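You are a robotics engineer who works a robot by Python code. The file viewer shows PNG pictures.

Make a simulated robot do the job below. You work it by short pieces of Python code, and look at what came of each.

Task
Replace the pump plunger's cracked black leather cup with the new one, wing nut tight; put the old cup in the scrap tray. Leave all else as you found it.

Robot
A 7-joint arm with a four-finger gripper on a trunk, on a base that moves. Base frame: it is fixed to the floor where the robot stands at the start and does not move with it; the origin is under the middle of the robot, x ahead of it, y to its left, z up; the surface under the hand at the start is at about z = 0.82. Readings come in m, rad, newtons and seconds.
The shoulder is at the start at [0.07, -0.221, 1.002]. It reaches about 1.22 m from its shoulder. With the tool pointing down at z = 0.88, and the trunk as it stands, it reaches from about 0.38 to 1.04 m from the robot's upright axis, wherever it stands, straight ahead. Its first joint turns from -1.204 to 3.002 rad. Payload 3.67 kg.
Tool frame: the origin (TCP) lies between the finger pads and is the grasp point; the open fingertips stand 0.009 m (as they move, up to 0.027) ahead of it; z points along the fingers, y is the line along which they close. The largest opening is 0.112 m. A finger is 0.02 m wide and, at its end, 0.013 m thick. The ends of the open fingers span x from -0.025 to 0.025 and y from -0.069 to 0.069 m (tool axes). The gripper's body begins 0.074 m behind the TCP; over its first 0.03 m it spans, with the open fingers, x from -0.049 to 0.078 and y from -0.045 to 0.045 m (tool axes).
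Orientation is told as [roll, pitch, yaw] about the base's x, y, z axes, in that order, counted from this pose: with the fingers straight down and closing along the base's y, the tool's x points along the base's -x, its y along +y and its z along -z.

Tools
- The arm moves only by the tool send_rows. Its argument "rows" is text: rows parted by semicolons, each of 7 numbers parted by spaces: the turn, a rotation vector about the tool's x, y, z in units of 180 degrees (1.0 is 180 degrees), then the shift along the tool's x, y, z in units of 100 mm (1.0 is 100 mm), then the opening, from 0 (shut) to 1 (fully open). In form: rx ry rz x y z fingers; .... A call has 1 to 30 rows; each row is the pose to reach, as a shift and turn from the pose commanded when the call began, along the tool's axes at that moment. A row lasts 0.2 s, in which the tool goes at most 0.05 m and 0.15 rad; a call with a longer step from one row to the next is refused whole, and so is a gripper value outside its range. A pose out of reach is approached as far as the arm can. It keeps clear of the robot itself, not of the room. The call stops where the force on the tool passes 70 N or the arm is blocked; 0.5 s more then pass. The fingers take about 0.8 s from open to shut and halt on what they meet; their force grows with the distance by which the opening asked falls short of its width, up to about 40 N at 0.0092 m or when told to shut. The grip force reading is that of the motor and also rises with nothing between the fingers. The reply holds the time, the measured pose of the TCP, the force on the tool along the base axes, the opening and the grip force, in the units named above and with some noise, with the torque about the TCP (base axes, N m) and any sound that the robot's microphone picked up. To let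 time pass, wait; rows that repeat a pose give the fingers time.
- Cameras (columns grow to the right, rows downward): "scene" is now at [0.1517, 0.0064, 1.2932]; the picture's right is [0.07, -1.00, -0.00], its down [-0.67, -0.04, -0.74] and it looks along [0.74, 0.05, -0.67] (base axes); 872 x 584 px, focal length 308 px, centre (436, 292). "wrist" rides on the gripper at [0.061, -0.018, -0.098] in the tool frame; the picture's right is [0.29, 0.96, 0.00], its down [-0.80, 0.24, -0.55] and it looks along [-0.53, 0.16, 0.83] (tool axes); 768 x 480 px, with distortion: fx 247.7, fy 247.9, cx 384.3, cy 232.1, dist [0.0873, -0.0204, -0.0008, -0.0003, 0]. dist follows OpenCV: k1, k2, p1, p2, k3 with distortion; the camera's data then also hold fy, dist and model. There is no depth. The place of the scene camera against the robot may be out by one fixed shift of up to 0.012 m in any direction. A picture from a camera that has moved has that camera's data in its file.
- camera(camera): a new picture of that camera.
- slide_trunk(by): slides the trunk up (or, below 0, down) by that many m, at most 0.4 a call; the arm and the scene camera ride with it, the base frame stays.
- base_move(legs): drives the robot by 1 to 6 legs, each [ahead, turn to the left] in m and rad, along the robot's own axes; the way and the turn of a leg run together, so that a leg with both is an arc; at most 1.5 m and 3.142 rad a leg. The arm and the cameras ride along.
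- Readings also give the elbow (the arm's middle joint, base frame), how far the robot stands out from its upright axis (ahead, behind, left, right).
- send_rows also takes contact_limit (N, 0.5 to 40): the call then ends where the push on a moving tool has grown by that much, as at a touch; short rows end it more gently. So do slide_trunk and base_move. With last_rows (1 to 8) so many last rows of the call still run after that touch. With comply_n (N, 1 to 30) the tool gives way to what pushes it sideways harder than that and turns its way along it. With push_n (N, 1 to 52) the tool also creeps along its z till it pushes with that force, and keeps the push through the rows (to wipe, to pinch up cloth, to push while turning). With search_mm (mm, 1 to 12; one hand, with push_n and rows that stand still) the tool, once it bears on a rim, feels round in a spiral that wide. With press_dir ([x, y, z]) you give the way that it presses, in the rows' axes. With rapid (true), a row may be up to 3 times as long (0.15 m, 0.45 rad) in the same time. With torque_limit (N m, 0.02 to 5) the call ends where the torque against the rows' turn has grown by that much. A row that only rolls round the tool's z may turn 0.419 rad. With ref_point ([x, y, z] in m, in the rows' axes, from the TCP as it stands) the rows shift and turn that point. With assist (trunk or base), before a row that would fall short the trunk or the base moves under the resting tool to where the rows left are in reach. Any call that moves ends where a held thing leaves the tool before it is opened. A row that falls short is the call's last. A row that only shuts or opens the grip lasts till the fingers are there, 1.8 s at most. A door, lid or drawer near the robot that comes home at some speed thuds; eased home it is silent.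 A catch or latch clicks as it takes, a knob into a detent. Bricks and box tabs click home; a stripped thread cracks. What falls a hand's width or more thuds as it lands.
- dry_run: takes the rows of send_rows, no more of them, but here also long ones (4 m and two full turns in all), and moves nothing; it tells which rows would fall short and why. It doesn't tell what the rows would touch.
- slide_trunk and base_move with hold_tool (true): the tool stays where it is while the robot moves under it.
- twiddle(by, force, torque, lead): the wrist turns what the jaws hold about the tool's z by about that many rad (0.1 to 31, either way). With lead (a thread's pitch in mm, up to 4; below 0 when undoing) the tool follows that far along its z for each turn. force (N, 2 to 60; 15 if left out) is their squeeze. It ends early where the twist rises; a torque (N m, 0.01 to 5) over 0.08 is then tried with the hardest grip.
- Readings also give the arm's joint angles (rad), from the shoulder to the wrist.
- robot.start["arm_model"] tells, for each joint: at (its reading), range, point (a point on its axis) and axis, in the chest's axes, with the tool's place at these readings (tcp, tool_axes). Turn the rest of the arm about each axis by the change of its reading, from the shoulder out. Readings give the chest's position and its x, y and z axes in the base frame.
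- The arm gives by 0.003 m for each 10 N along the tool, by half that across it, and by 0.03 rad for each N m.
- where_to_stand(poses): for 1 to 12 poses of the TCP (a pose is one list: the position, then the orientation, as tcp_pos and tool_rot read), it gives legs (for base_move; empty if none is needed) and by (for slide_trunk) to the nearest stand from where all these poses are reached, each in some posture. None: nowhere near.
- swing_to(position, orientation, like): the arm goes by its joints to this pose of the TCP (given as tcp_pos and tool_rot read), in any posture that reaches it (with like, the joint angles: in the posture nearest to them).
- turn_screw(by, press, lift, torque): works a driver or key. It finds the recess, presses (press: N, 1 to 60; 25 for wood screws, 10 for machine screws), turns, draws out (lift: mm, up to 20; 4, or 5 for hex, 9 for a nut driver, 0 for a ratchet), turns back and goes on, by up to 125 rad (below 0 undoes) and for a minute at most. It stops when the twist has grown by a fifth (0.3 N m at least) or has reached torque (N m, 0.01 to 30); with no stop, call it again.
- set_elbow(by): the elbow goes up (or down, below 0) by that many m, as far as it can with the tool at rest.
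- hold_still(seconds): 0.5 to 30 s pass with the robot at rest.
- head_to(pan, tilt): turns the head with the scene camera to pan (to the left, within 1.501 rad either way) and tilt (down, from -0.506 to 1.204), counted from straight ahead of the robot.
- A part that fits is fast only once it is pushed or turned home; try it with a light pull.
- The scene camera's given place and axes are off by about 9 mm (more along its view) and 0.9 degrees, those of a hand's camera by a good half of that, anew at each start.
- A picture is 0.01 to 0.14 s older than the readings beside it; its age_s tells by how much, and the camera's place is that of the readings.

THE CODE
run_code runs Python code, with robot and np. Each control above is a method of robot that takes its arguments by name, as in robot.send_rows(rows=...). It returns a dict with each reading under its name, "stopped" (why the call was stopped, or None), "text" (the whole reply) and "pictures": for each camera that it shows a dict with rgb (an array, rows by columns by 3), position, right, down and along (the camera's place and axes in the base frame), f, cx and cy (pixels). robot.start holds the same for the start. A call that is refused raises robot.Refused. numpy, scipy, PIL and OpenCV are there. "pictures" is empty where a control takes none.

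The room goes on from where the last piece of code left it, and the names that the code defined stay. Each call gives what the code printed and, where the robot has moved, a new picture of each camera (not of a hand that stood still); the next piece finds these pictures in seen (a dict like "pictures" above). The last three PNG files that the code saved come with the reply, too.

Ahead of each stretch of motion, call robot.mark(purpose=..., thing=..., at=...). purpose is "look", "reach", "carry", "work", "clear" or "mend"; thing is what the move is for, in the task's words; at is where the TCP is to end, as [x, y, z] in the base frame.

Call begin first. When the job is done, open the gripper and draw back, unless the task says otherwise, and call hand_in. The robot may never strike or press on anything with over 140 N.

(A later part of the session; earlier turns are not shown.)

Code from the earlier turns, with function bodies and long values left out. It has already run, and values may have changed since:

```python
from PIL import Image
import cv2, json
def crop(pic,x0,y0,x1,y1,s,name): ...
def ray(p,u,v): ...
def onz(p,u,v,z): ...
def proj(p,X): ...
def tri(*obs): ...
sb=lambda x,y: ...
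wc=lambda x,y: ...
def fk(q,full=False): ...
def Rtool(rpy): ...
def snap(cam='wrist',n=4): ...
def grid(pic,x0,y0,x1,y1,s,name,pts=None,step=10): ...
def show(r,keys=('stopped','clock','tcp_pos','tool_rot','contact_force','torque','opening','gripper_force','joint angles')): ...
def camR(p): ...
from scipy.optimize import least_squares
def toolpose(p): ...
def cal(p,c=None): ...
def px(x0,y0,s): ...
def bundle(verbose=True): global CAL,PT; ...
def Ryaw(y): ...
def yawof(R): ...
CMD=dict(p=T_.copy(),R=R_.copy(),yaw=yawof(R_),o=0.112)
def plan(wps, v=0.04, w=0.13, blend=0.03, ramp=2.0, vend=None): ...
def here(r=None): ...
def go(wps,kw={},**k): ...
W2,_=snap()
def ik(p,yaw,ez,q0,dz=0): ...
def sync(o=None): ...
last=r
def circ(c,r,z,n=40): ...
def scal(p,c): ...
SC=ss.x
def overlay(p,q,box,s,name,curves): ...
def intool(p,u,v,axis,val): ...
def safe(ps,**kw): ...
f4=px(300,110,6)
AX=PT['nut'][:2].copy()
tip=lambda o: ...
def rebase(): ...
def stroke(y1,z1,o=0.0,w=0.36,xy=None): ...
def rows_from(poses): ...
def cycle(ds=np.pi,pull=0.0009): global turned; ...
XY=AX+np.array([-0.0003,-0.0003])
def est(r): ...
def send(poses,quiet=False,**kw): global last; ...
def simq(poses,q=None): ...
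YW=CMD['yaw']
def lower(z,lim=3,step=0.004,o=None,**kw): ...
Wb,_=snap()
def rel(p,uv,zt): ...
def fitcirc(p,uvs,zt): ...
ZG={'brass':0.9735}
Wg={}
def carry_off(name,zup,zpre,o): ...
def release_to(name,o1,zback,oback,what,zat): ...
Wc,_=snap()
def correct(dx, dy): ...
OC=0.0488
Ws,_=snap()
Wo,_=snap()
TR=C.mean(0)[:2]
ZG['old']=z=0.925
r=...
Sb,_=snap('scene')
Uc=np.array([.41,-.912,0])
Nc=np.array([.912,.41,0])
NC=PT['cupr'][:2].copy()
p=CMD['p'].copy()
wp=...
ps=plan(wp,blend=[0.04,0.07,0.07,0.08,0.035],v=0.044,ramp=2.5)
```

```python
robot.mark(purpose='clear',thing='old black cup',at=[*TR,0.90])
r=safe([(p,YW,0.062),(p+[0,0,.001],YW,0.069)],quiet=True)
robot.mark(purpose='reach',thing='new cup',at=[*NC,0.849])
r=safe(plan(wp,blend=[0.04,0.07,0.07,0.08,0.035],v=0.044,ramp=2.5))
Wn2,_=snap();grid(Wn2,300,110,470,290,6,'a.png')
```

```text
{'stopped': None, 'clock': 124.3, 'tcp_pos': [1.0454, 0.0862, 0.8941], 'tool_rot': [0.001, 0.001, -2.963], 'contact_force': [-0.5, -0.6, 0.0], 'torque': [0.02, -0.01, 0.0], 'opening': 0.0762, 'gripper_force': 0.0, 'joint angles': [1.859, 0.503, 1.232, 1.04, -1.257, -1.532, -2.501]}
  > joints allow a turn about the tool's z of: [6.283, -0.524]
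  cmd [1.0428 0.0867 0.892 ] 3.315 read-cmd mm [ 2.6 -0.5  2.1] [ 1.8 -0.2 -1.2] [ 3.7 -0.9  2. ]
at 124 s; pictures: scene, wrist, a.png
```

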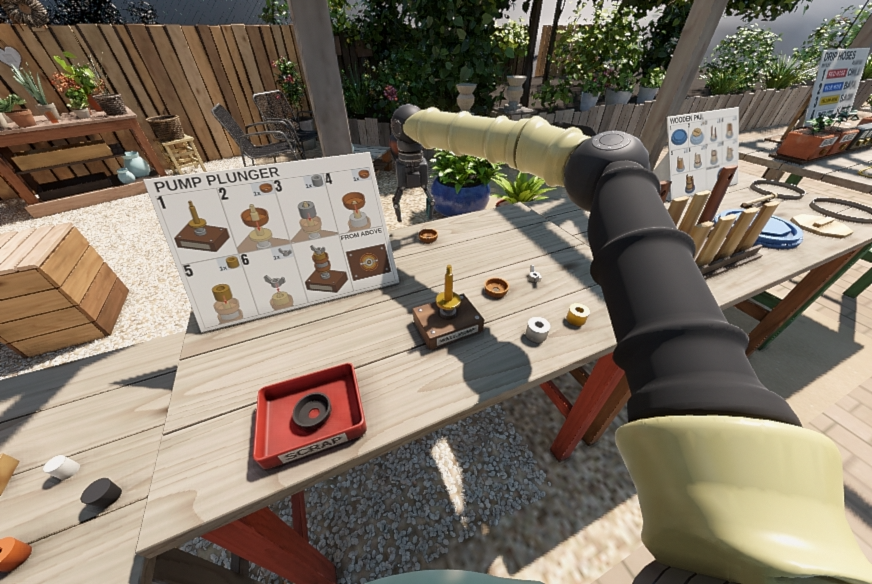

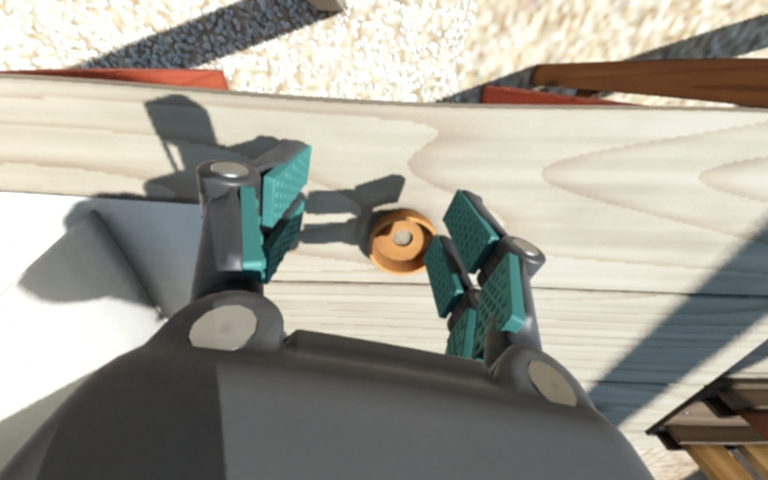

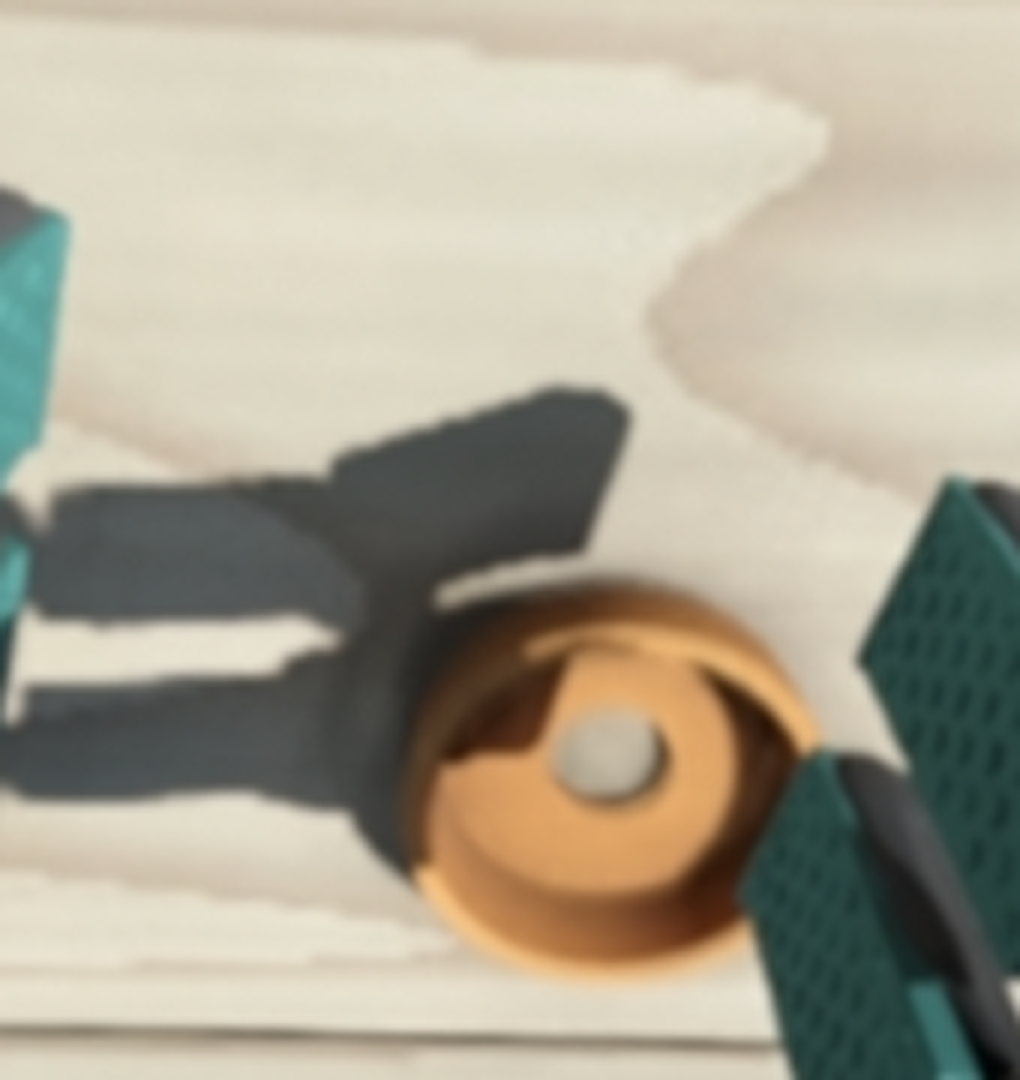

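```python
print(last['text'])
Wn3,_=snap();print('change',np.abs(Wn3['rgb'][200:280,360:440].astype(int)-Wn2['rgb'][200:280,360:440]).mean())
zc=.8928;zr=.8196+.0165
print('rim',fitcirc(Wn2,[f4(*a) for a in((615,618),(402,800),(815,745),(610,985),(460,940),(745,930),(470,675),(760,672))],zc-zr))
print('hole',fitcirc(Wn2,[f4(*a) for a in((610,703),(547,757),(673,757),(610,812))],zc-.8232))
Sx,_=snap('scene');grid(Sx,370,160,470,260,9,'b.png');print(onz(scal(Sx,SC),428,234,zr),onz(scal(Sb,SC),414,228,zr))
# reference: upper cup, seen from the stack and in the grip
print('ref grip',fitcirc(Wg['cup'],[f4(*a) for a in((450,329),(122,600),(770,590),(440,897),(230,390),(670,400))],.9582-.9445))
```

```text
clock: 124.3
tcp_pos: [1.0454, 0.0862, 0.8941]
tool_rot: [0.001, 0.001, -2.963]
contact_force: [-0.5, -0.6, 0.0]
torque: [0.02, -0.01, 0.0]
opening: 0.0762
gripper_force: 0.0
joint angles: [1.859, 0.503, 1.232, 1.04, -1.257, -1.532, -2.501]
elbow: [0.6885, -0.2392, 1.1207]
joints allow a turn about the tool's z of: [6.283, -0.524]
trunk travel left (down, up): [-0.446, 0.394]
robot x, y, heading: [0.0476, 0.0045, 0.328]
stands out: [1.056, 0.28, 0.3, 0.534]
chest position: [0.0513, 0.0076, 0.9996]
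chest axes: [[0.9464, 0.3231, -0.0003], [-0.3231, 0.9464, 0.0005], [0.0005, -0.0004, 1.0]]
head pan, tilt: [-0.328, 0.7]
change 9.9696875
rim (array([-0.0427,  0.0324,  0.0286]), np.float64(0.0012568571468273872))
hole (array([-0.0418,  0.0332,  0.009 ]), np.float64(0.0001933250196681953))
[0.9997 0.0439 0.8361] [1.0346 0.0865 0.8361]
ref grip (array([ 0.0004, -0.0001,  0.0287]), np.float64(0.00034387952848951436))
at 124 s; pictures: b.png
```

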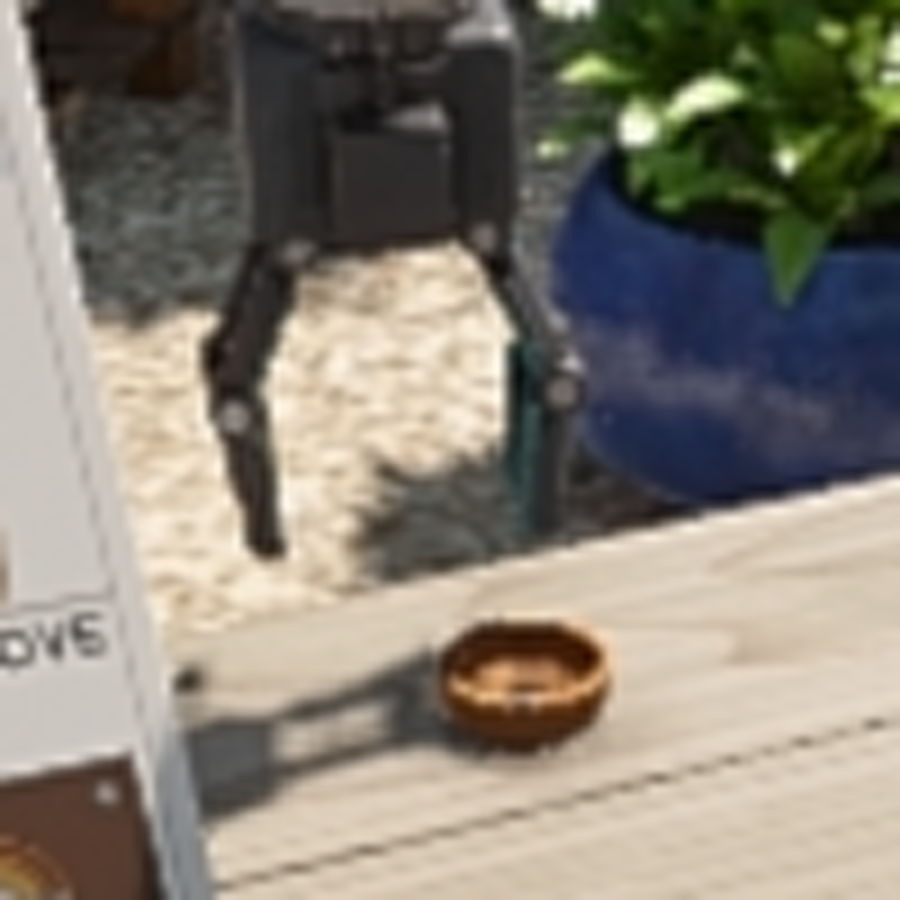

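```python
Wn4,_=snap()
im=np.hstack([w['rgb'][195:290,355:450] for w in(Wn2,Wn3,Wn4)]);Image.fromarray(cv2.resize(im,None,fx=5,fy=5,interpolation=cv2.INTER_CUBIC)).save('a.png')
grid(Wn4,300,130,470,310,6,'b.png');print(Wn2['position'],Wn3['position'],Wn4['position'])
```

```text
[1.1013 0.1155 0.9886] [1.1013 0.1155 0.9885] [1.1013 0.1155 0.9885]
at 124 s; pictures: a.png, b.png
```

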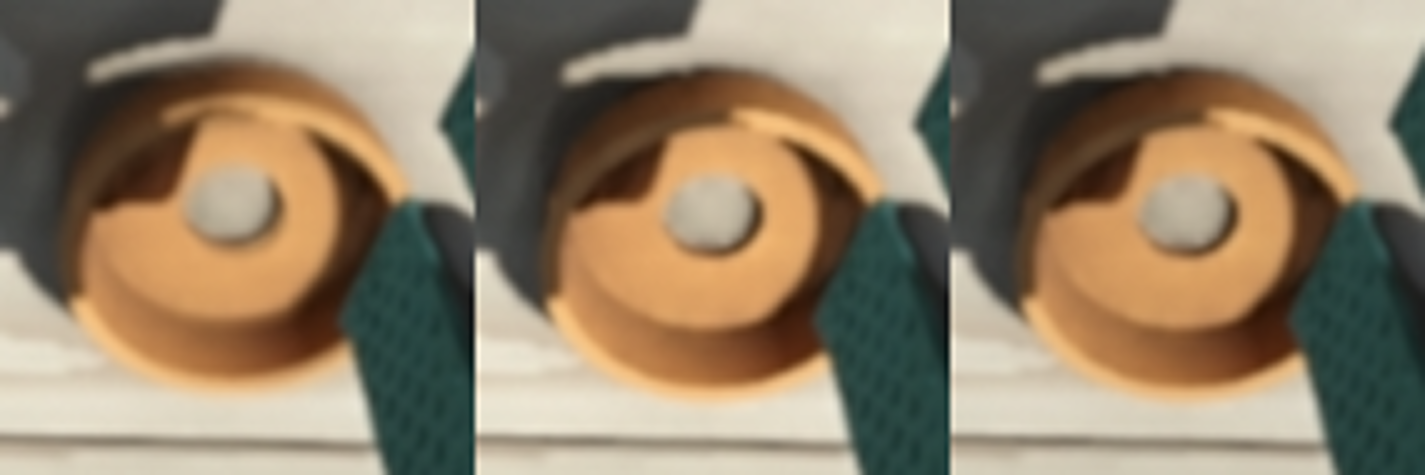

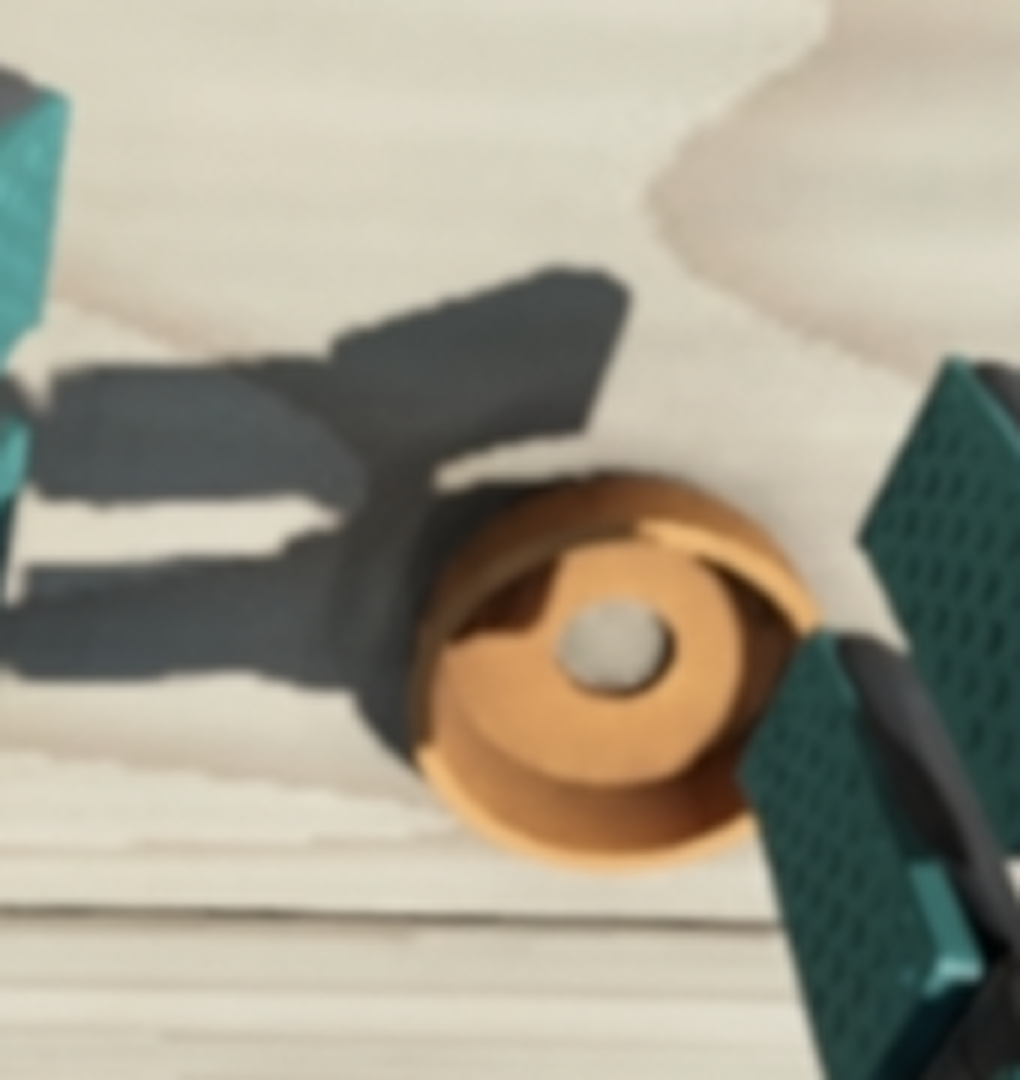

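```python
f5=px(300,130,6)
c1,e1=fitcirc(Wn4,[f5(*a) for a in((620,517),(408,690),(820,630),(610,876),(460,820),(750,820),(480,565),(760,562))],zc-zr)
c2,e2=fitcirc(Wn4,[f5(*a) for a in((616,599),(555,650),(680,650),(616,702))],zc-.8232);print(c1,e1,c2,e2)
d=CMD['R']@np.r_[(c1[:2]+c2[:2])/2,0];NC2=CMD['p'][:2]+d[:2];print(NC2)
robot.mark(purpose='reach',thing='new cup',at=[*NC2,0.849])
r=safe(plan([([*NC2,0.885],YW,0.08),([*NC2,0.858],YW,0.08)],blend=0.02,v=0.025,ramp=2))
Wn5,_=snap();grid(Wn5,300,110,470,290,6,'a.png')
```

```text
[-0.0442  0.0339  0.0285] 0.001287233386436458 [-0.0436  0.0349  0.0087] 3.127550761131484e-06
[1.0055 0.0453]
{'stopped': None, 'clock': 125.9, 'tcp_pos': [1.006, 0.0457, 0.858], 'tool_rot': [0.001, 0.001, -2.963], 'contact_force': [-0.2, 0.5, 0.0], 'torque': [-0.04, 0.03, 0.0], 'opening': 0.0804, 'gripper_force': 0.1, 'joint angles': [1.857, 0.632, 1.227, 1.253, -1.299, -1.482, -2.421]}
  > joints allow a turn about the tool's z of: [6.283, -0.524]
  cmd [1.0055 0.0453 0.858 ] 3.315 read-cmd mm [0.5 0.4 0. ] [-0.  -0.4  0.6] [ 0.3  1.8 -0.1]
at 126 s; pictures: scene, wrist, a.png
```

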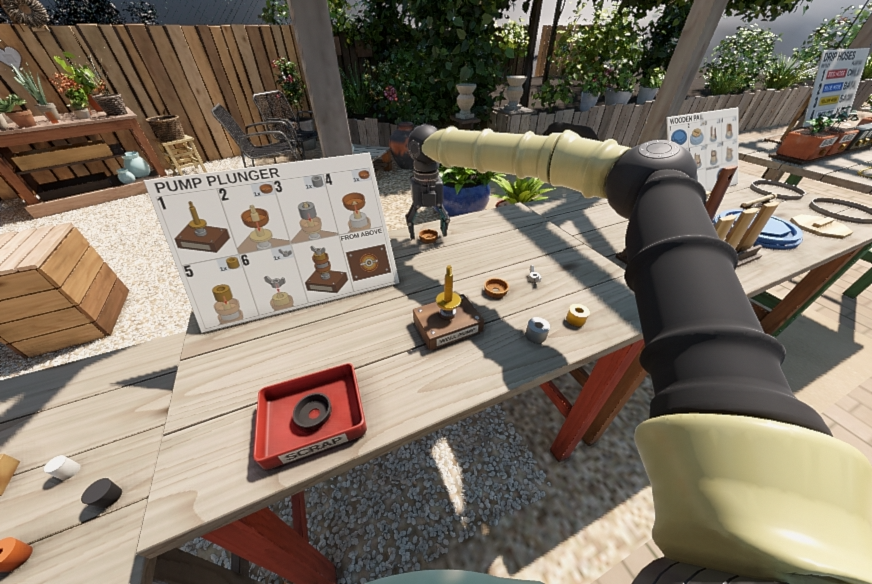

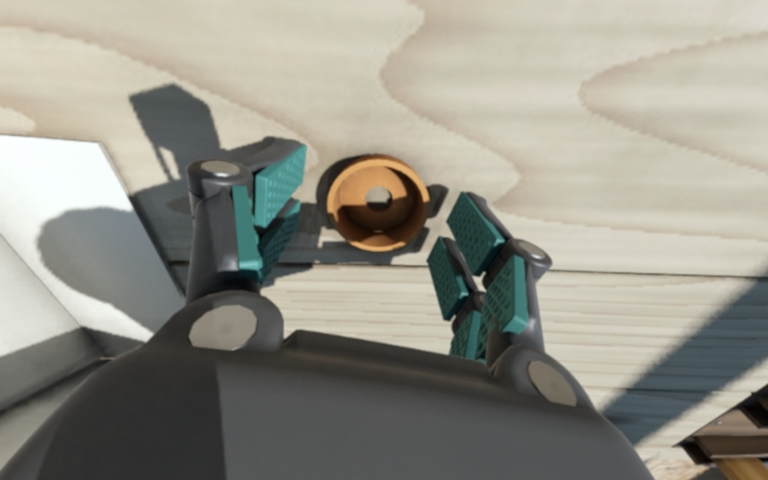

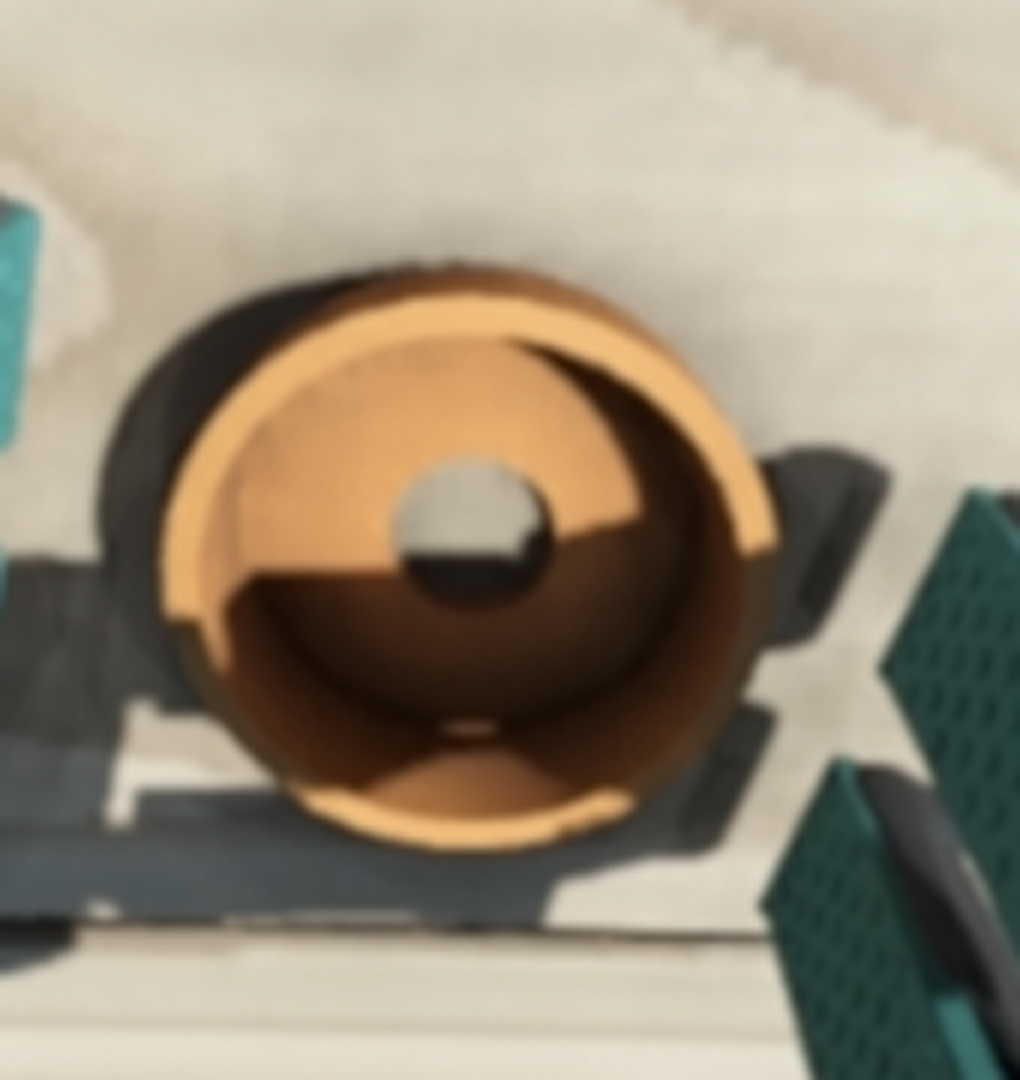

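```python
zc=.8585
c1,e1=fitcirc(Wn5,[f4(*a) for a in((475,292),(162,565),(779,550),(470,853),(300,805),(635,808),(260,360),(690,365))],zc-zr);print(c1,e1)
d=CMD['R']@np.r_[c1[:2]-[0.0002,-0.0001],0];NC3=CMD['p'][:2]+d[:2];print(NC3)
z=0.8492
r=safe(plan([([*NC3,z],YW,0.066)],v=0.008,ramp=1.2)+[([*NC3,z],YW,OC)])
Wg['new'],_=snap();grid(Wg['new'],300,110,470,290,6,'a.png')
```

```text
[0.0005 0.0019 0.0292] 0.0004763825693899007
[1.0061 0.0434]
{'stopped': None, 'clock': 127.3, 'tcp_pos': [1.0071, 0.0441, 0.8499], 'tool_rot': [-0.004, 0.0, -2.965], 'contact_force': [-0.9, -1.4, 1.0], 'torque': [-0.03, 0.03, 0.01], 'opening': 0.0548, 'gripper_force': 20.1, 'joint angles': [1.85, 0.635, 1.22, 1.253, -1.299, -1.47, -2.424]}
  > joints allow a turn about the tool's z of: [6.283, -0.524]
  cmd [1.0061 0.0434 0.8492] 3.315 read-cmd mm [1.  0.7 0.7] [1.6 1.7 0.5] [ 1.1  1.1 -0.7]
at 127 s; pictures: scene, wrist, a.png
```

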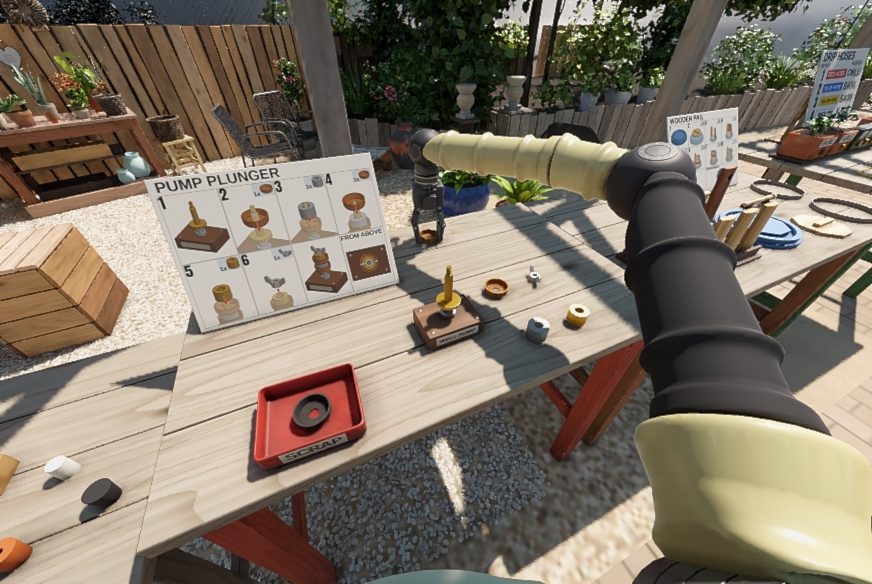

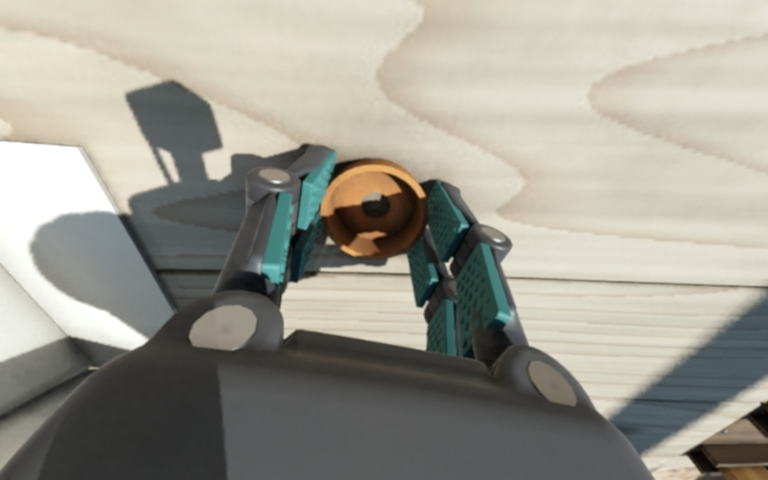

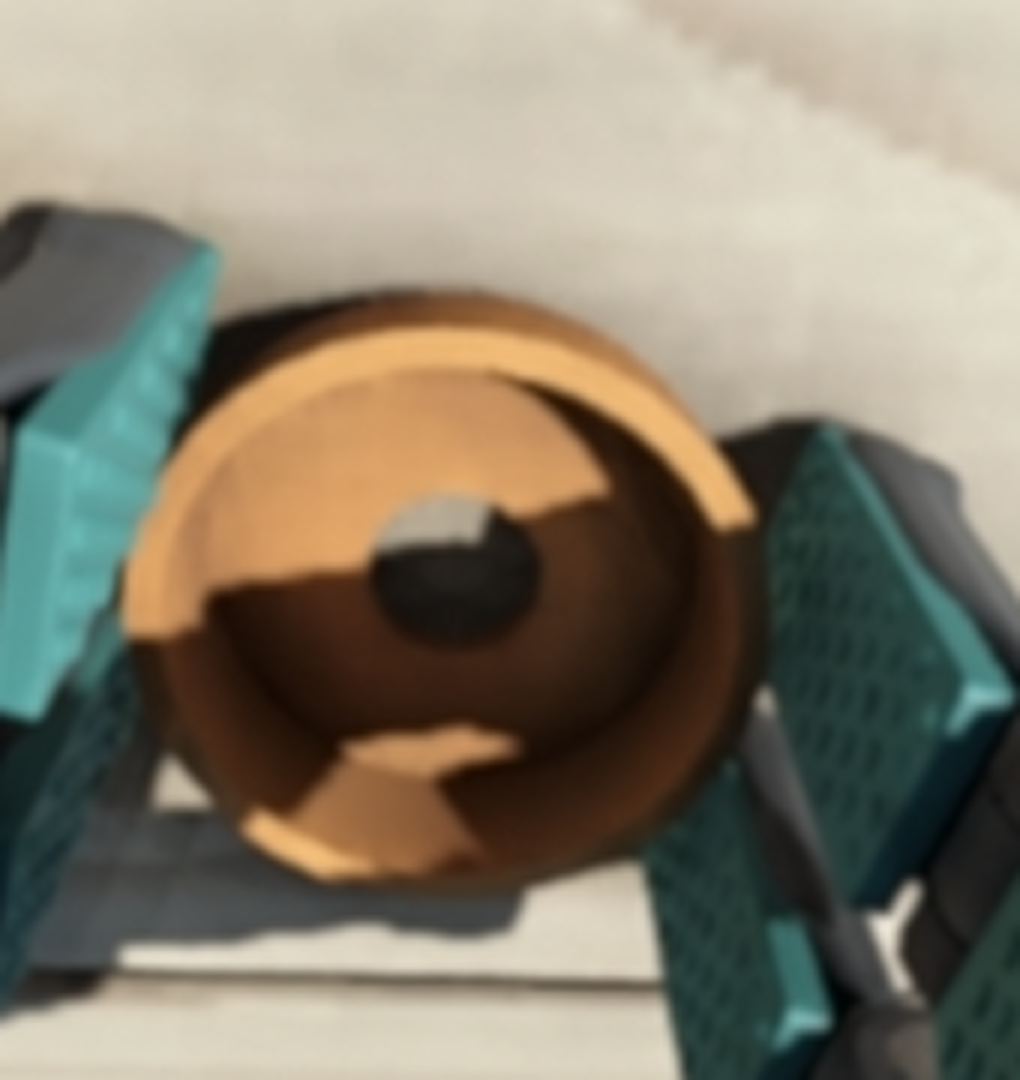

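```python
CMD['p'][0]+=0.0007
robot.mark(purpose='carry',thing='new cup',at=[*XY,0.925])
ps=plan([([*NC3,0.93],YW,OC),([0.84,-0.025,1.01],YW,OC),([0.72,-0.015,1.035],YW,OC),([*XY,1.033],YW,OC),([*XY,1.007],YW,OC)],blend=[0.04,0.08,0.05,0.02],v=0.038,ramp=3)
r=safe(ps)
Wi,_=snap();grid(Wi,300,110,470,290,6,'a.png');Sx,_=snap('scene');grid(Sx,410,220,490,360,7,'b.png')
```

```text
{'stopped': None, 'clock': 131.0, 'tcp_pos': [0.6545, -0.0038, 1.0077], 'tool_rot': [-0.004, 0.0, -2.965], 'contact_force': [-0.5, -0.4, 0.2], 'torque': [-0.01, -0.01, 0.01], 'opening': 0.0548, 'gripper_force': 19.9, 'joint angles': [2.217, 0.96, 1.316, 2.129, -1.114, -1.62, -1.855]}
  > joints allow a turn about the tool's z of: [5.411, -1.222]
  cmd [ 0.6541 -0.0048  1.007 ] 3.315 read-cmd mm [0.4 1.  0.7] [-0.6  0.4  0.1] [0.9 1.3 1.4]
at 131 s; pictures: scene, wrist, a.png, b.png
```

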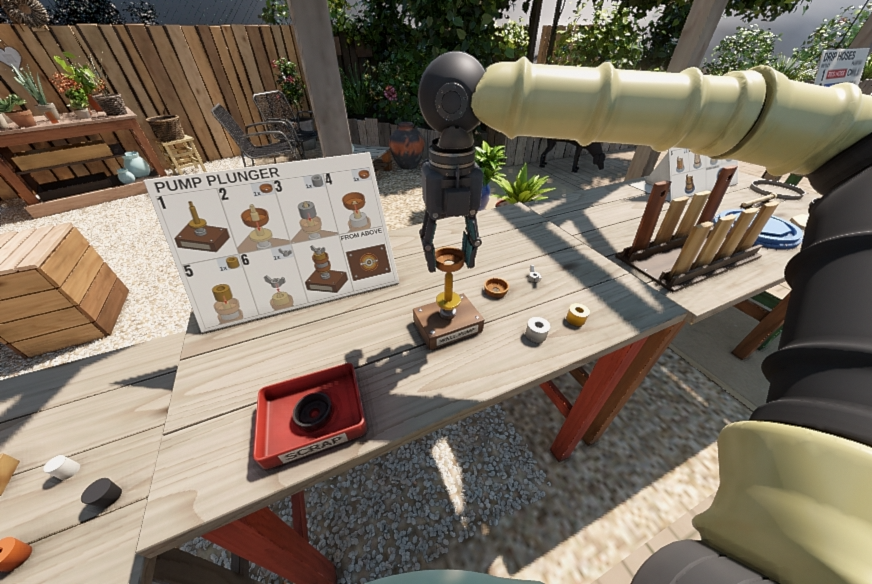

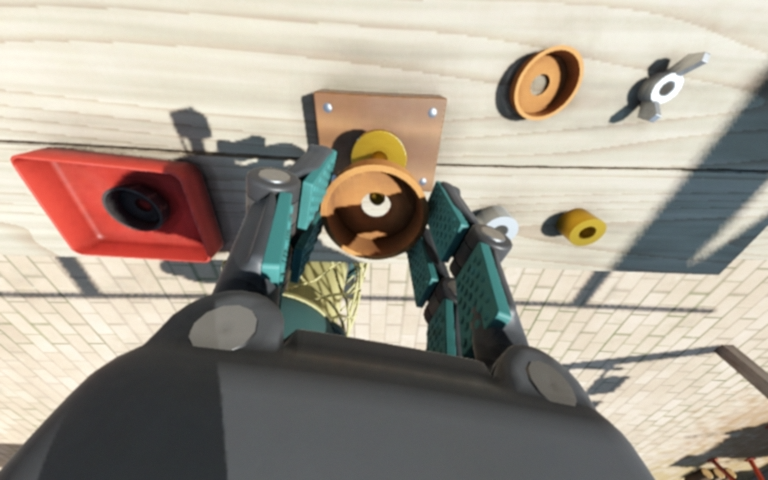

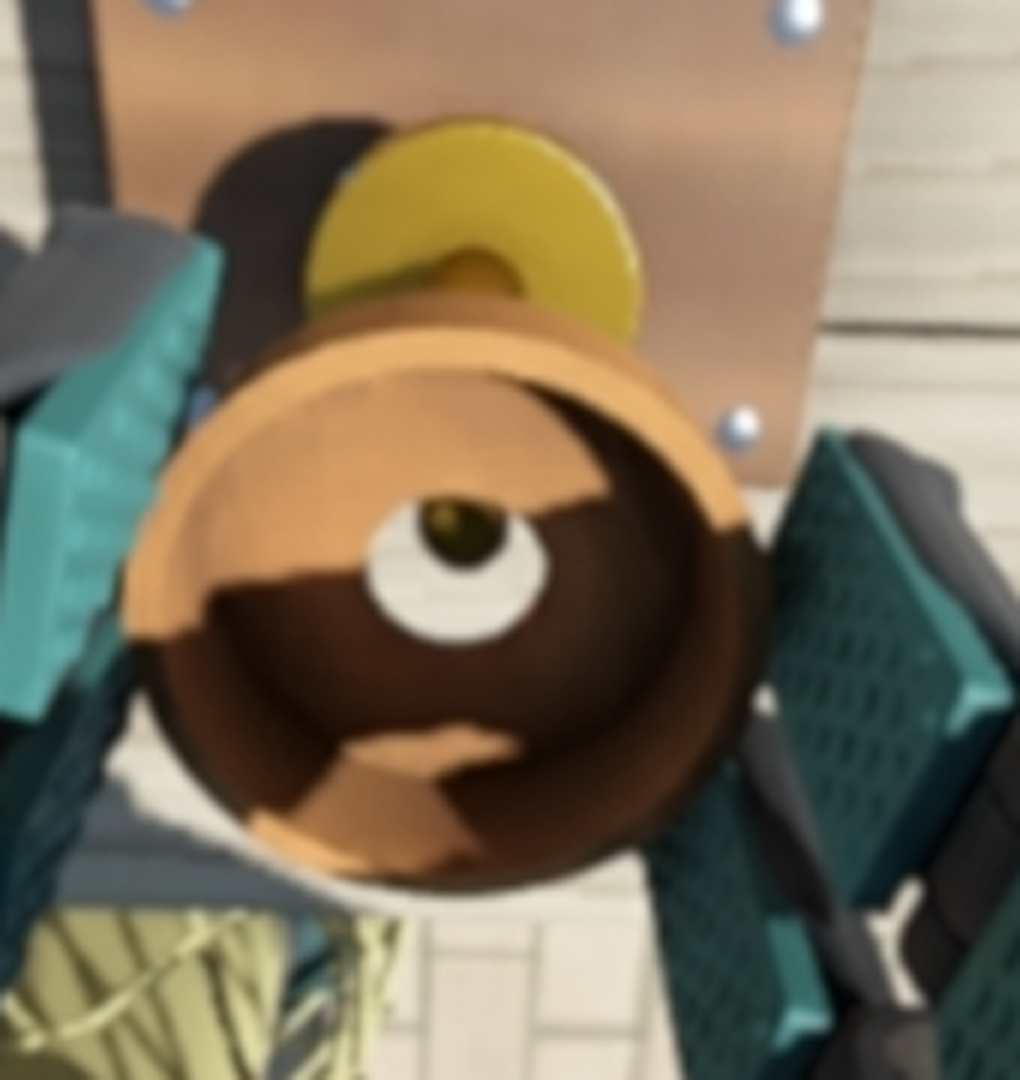

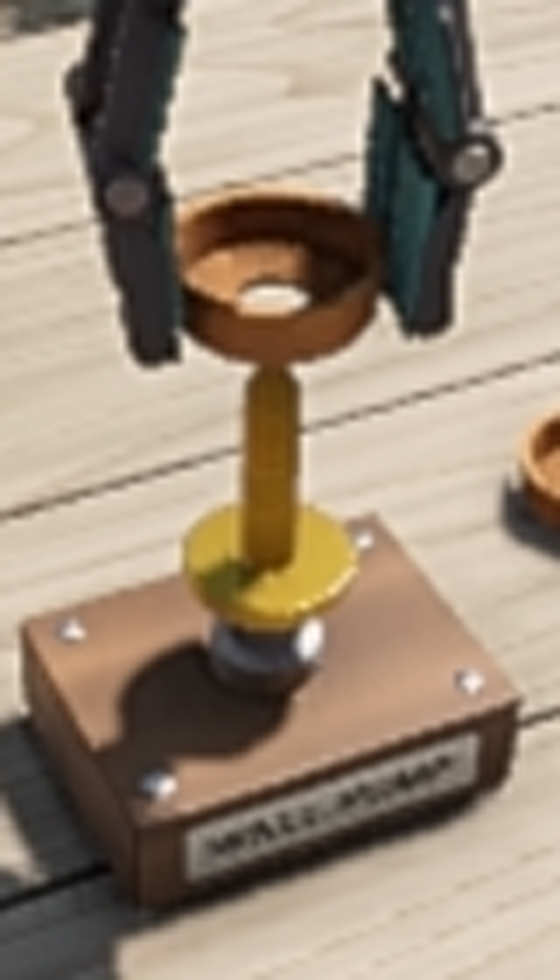

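```python
print('stud',rel(Wi,f4(463,529),1.0075-.9715),'hole',fitcirc(Wi,[f4(*a) for a in((457,492),(369,567),(545,567),(457,643))],.0265))
def blob(p,uv,R=7):
    u,v=np.round(uv).astype(int);im=p['rgb'][v-R:v+R+1,u-R:u+R+1].astype(float)
    for _ in range(2):
        im=p['rgb'][v-R:v+R+1,u-R:u+R+1].astype(float);big=cv2.resize(im,None,fx=4,fy=4,interpolation=cv2.INTER_CUBIC)
        m=(big[...,2]-big[...,0])/(big.sum(2)+60);bg=np.median(np.r_[m[0],m[-1],m[:,0],m[:,-1]])
        k=m>bg+0.55*(np.percentile(m,88)-bg);n,lab,st,ce=cv2.connectedComponentsWithStats(k.astype(np.uint8));i=1+np.argmax(st[1:,4])
        c=(ce[i]+.5)/4-.5+[u-R,v-R];u,v=np.round(c).astype(int)
    return c
def stand(p,names=('sFL','sFR')):
    # rod's top, in the tool frame, from the two far screws
    T,R=toolpose(p);q=cal(p);uv=[blob(p,proj(q,PT[n])[0]) for n in names]
    def f(t):return np.ravel([proj(q,PT[n]+t)[0]-u for n,u in zip(names,uv)]).tolist()+[t[2]*300]
    t=least_squares(f,np.zeros(3),x_scale=.001).x
    return R.T@(np.array([*AX,.9715])+t-T),t[2]
for n,p,st in(('Wb',Wb,(460,548)),('Wc',Wc,(462,628)),('Ws',Ws,(446,647)),('Wo',Wo,(438,750)),('Wi',Wi,(463,529)),('gb',Wg['brass'],(449,724)),('gc',Wg['cup'],(441,822))):
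    s_,dz=stand(p);print(n,(s_*1e3).round(1),round(dz*1e3,1),(rel(p,f4(*st),s_[2])*1e3).round(1))
```

```text
stud [0.0015 0.0005 0.036 ] hole (array([0.0015, 0.    , 0.0082]), np.float64(0.0002104323402249992))
Wb [-0.4 -0.9 33.7] -0.5 [ 0.4  0.5 33.7]
Wc [-0.9  0.2 19.3] -0.4 [-0.6  1.2 19.3]
Ws [-0.9 -1.1 15. ] 0.2 [-0.5 -0.2 15. ]
Wo [ 0.1 -1.7 -4.1] 0.0 [ 0.9 -0.7 -4.1]
Wi [-0.  -0.2 35.7] -0.1 [ 1.6  0.4 35.7]
gb [-1.2 -0.5  2.6] 0.4 [-0.7  0.4  2.6]
gc [ -0.2  -1.3 -13.1] -0.2 [  0.6  -0.1 -13.1]
at 131 s; pictures: none, as the robot has not moved
```

```python
SB=np.array([0.0007,0.0010])
def slide_on(zend,o,lim=4):
    z0=CMD['p'][2];zs=np.r_[z0-0.002,np.arange(z0-0.006,zend,-0.005),zend]
    ps=[([*XY,zz],YW,o) for zz in zs];CMD['p']=CMD['p'].copy()
    r=safe(ps,contact_limit=lim);CMD['p'][:2]=XY;return r
correct(0.0003,0.0007)
r=slide_on(0.919,OC)
Wx,_=snap();grid(Wx,300,130,470,310,6,'a.png');Sx,_=snap('scene');grid(Sx,410,220,490,360,7,'b.png')
```

```text
{'stopped': "stopped in row 10: the force on the tool changed by as much as was asked; the commanded pose now lies on the row's line, as far along as the tool got", 'clock': 133.5, 'tcp_pos': [0.6555, -0.0048, 0.969], 'tool_rot': [-0.006, 0.0, -2.965], 'contact_force': [-1.9, 2.5, 0.0], 'torque': [0.05, 0.05, -0.01], 'opening': 0.0548, 'gripper_force': 19.3, 'joint angles': [2.189, 0.972, 1.274, 2.166, -1.166, -1.566, -1.848]}
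  > joints allow a turn about the tool's z of: [6.283, -1.222]
  > stopped in row 10: the force on the tool changed by as much as was asked; the commanded pose now lies on the row's line, as far along as the tool got
  cmd [ 0.6552 -0.0045  0.9687] 3.315 read-cmd mm [ 0.3 -0.3  0.3] [-0.2  0.1 -1.2] [-0.   0.2  0.9]
at 134 s; pictures: scene, wrist, a.png, b.png
```

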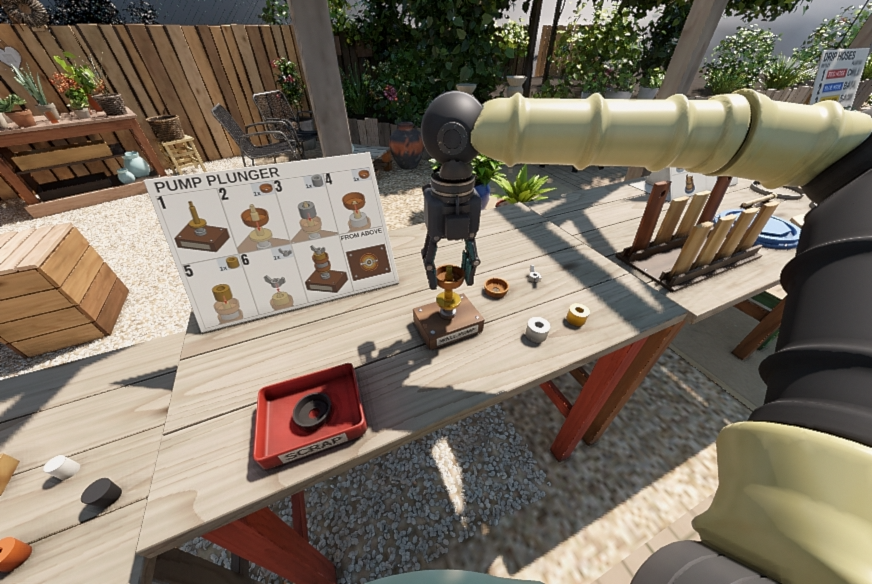

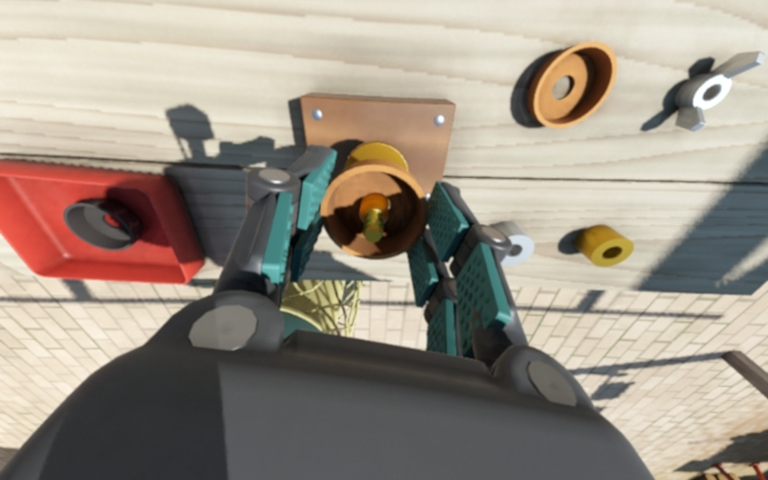

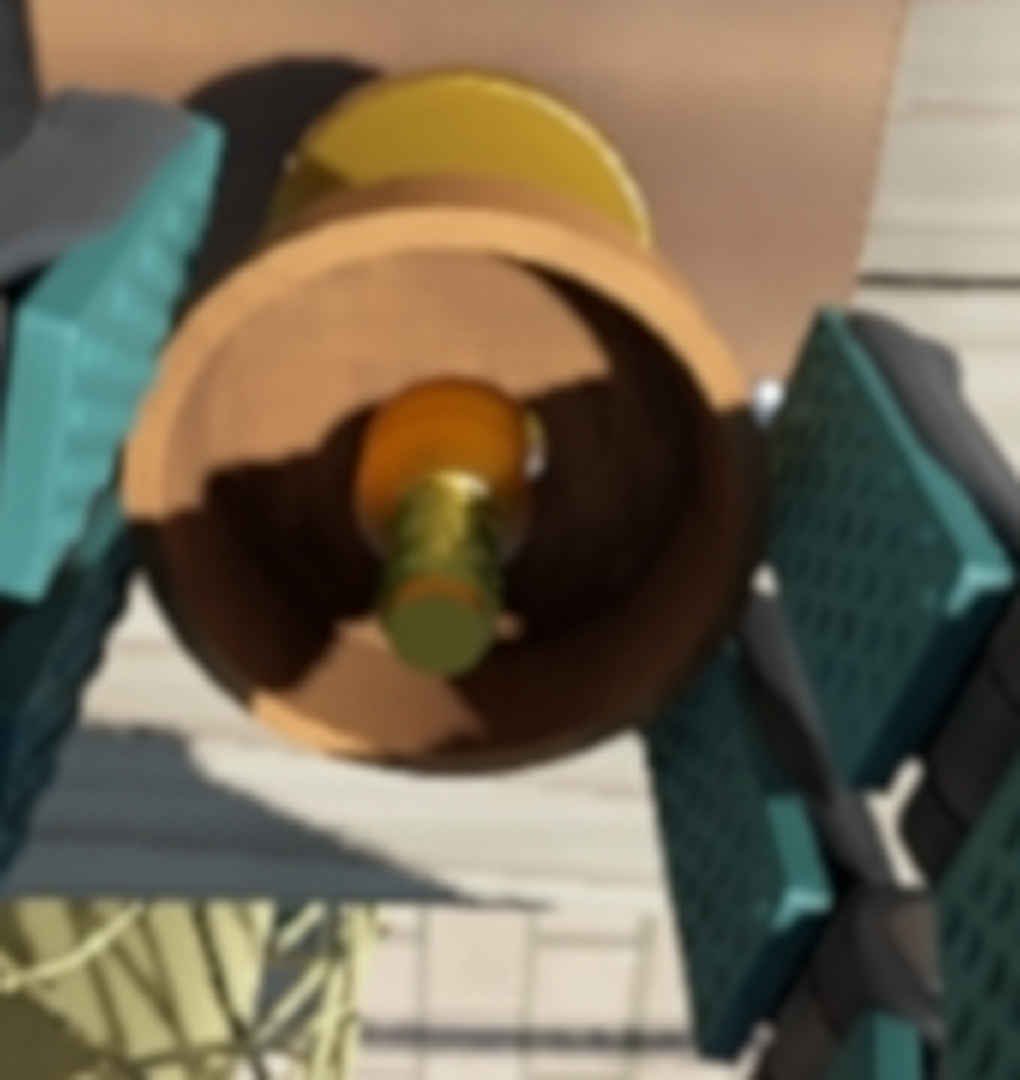

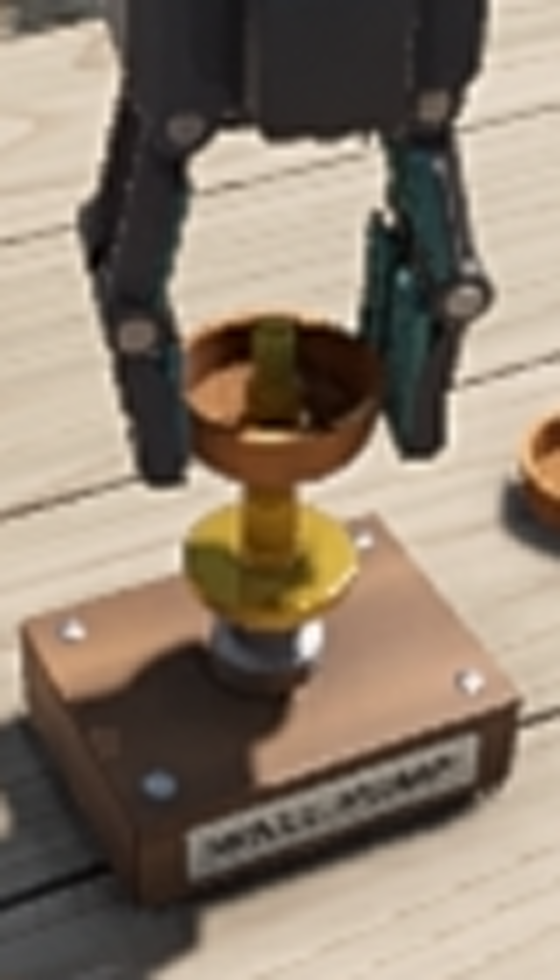

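```python
print((stand(Wx)[0][:2]+SB)*1e3)
CMD['p'][:2]=XY-np.array([-0.0006,0.0009])
r=slide_on(0.919,OC,6)
Wx,_=snap();grid(Wx,300,130,470,310,6,'a.png');Sx,_=snap('scene');grid(Sx,410,220,490,360,7,'b.png')
```

```text
[ 0.2875 -0.6627]
{'stopped': "stopped in row 11: the force on the tool changed by as much as was asked; the commanded pose now lies on the row's line, as far along as the tool got", 'clock': 136.3, 'tcp_pos': [0.6572, -0.0045, 0.925], 'tool_rot': [-0.004, 0.0, -2.965], 'contact_force': [0.4, -0.4, 0.3], 'torque': [0.03, -0.01, -0.02], 'opening': 0.0548, 'gripper_force': 19.1, 'joint angles': [2.154, 0.976, 1.223, 2.199, -1.229, -1.504, -1.834]}
  > joints allow a turn about the tool's z of: [6.283, -1.222]
  > stopped in row 11: the force on the tool changed by as much as was asked; the commanded pose now lies on the row's line, as far along as the tool got
  cmd [ 0.6559 -0.0043  0.9244] 3.315 read-cmd mm [ 1.3 -0.2  0.6] [-0.6 -0.3 -1. ] [-0.7  0.5  0.4]
at 136 s; pictures: scene, wrist, a.png, b.png
```

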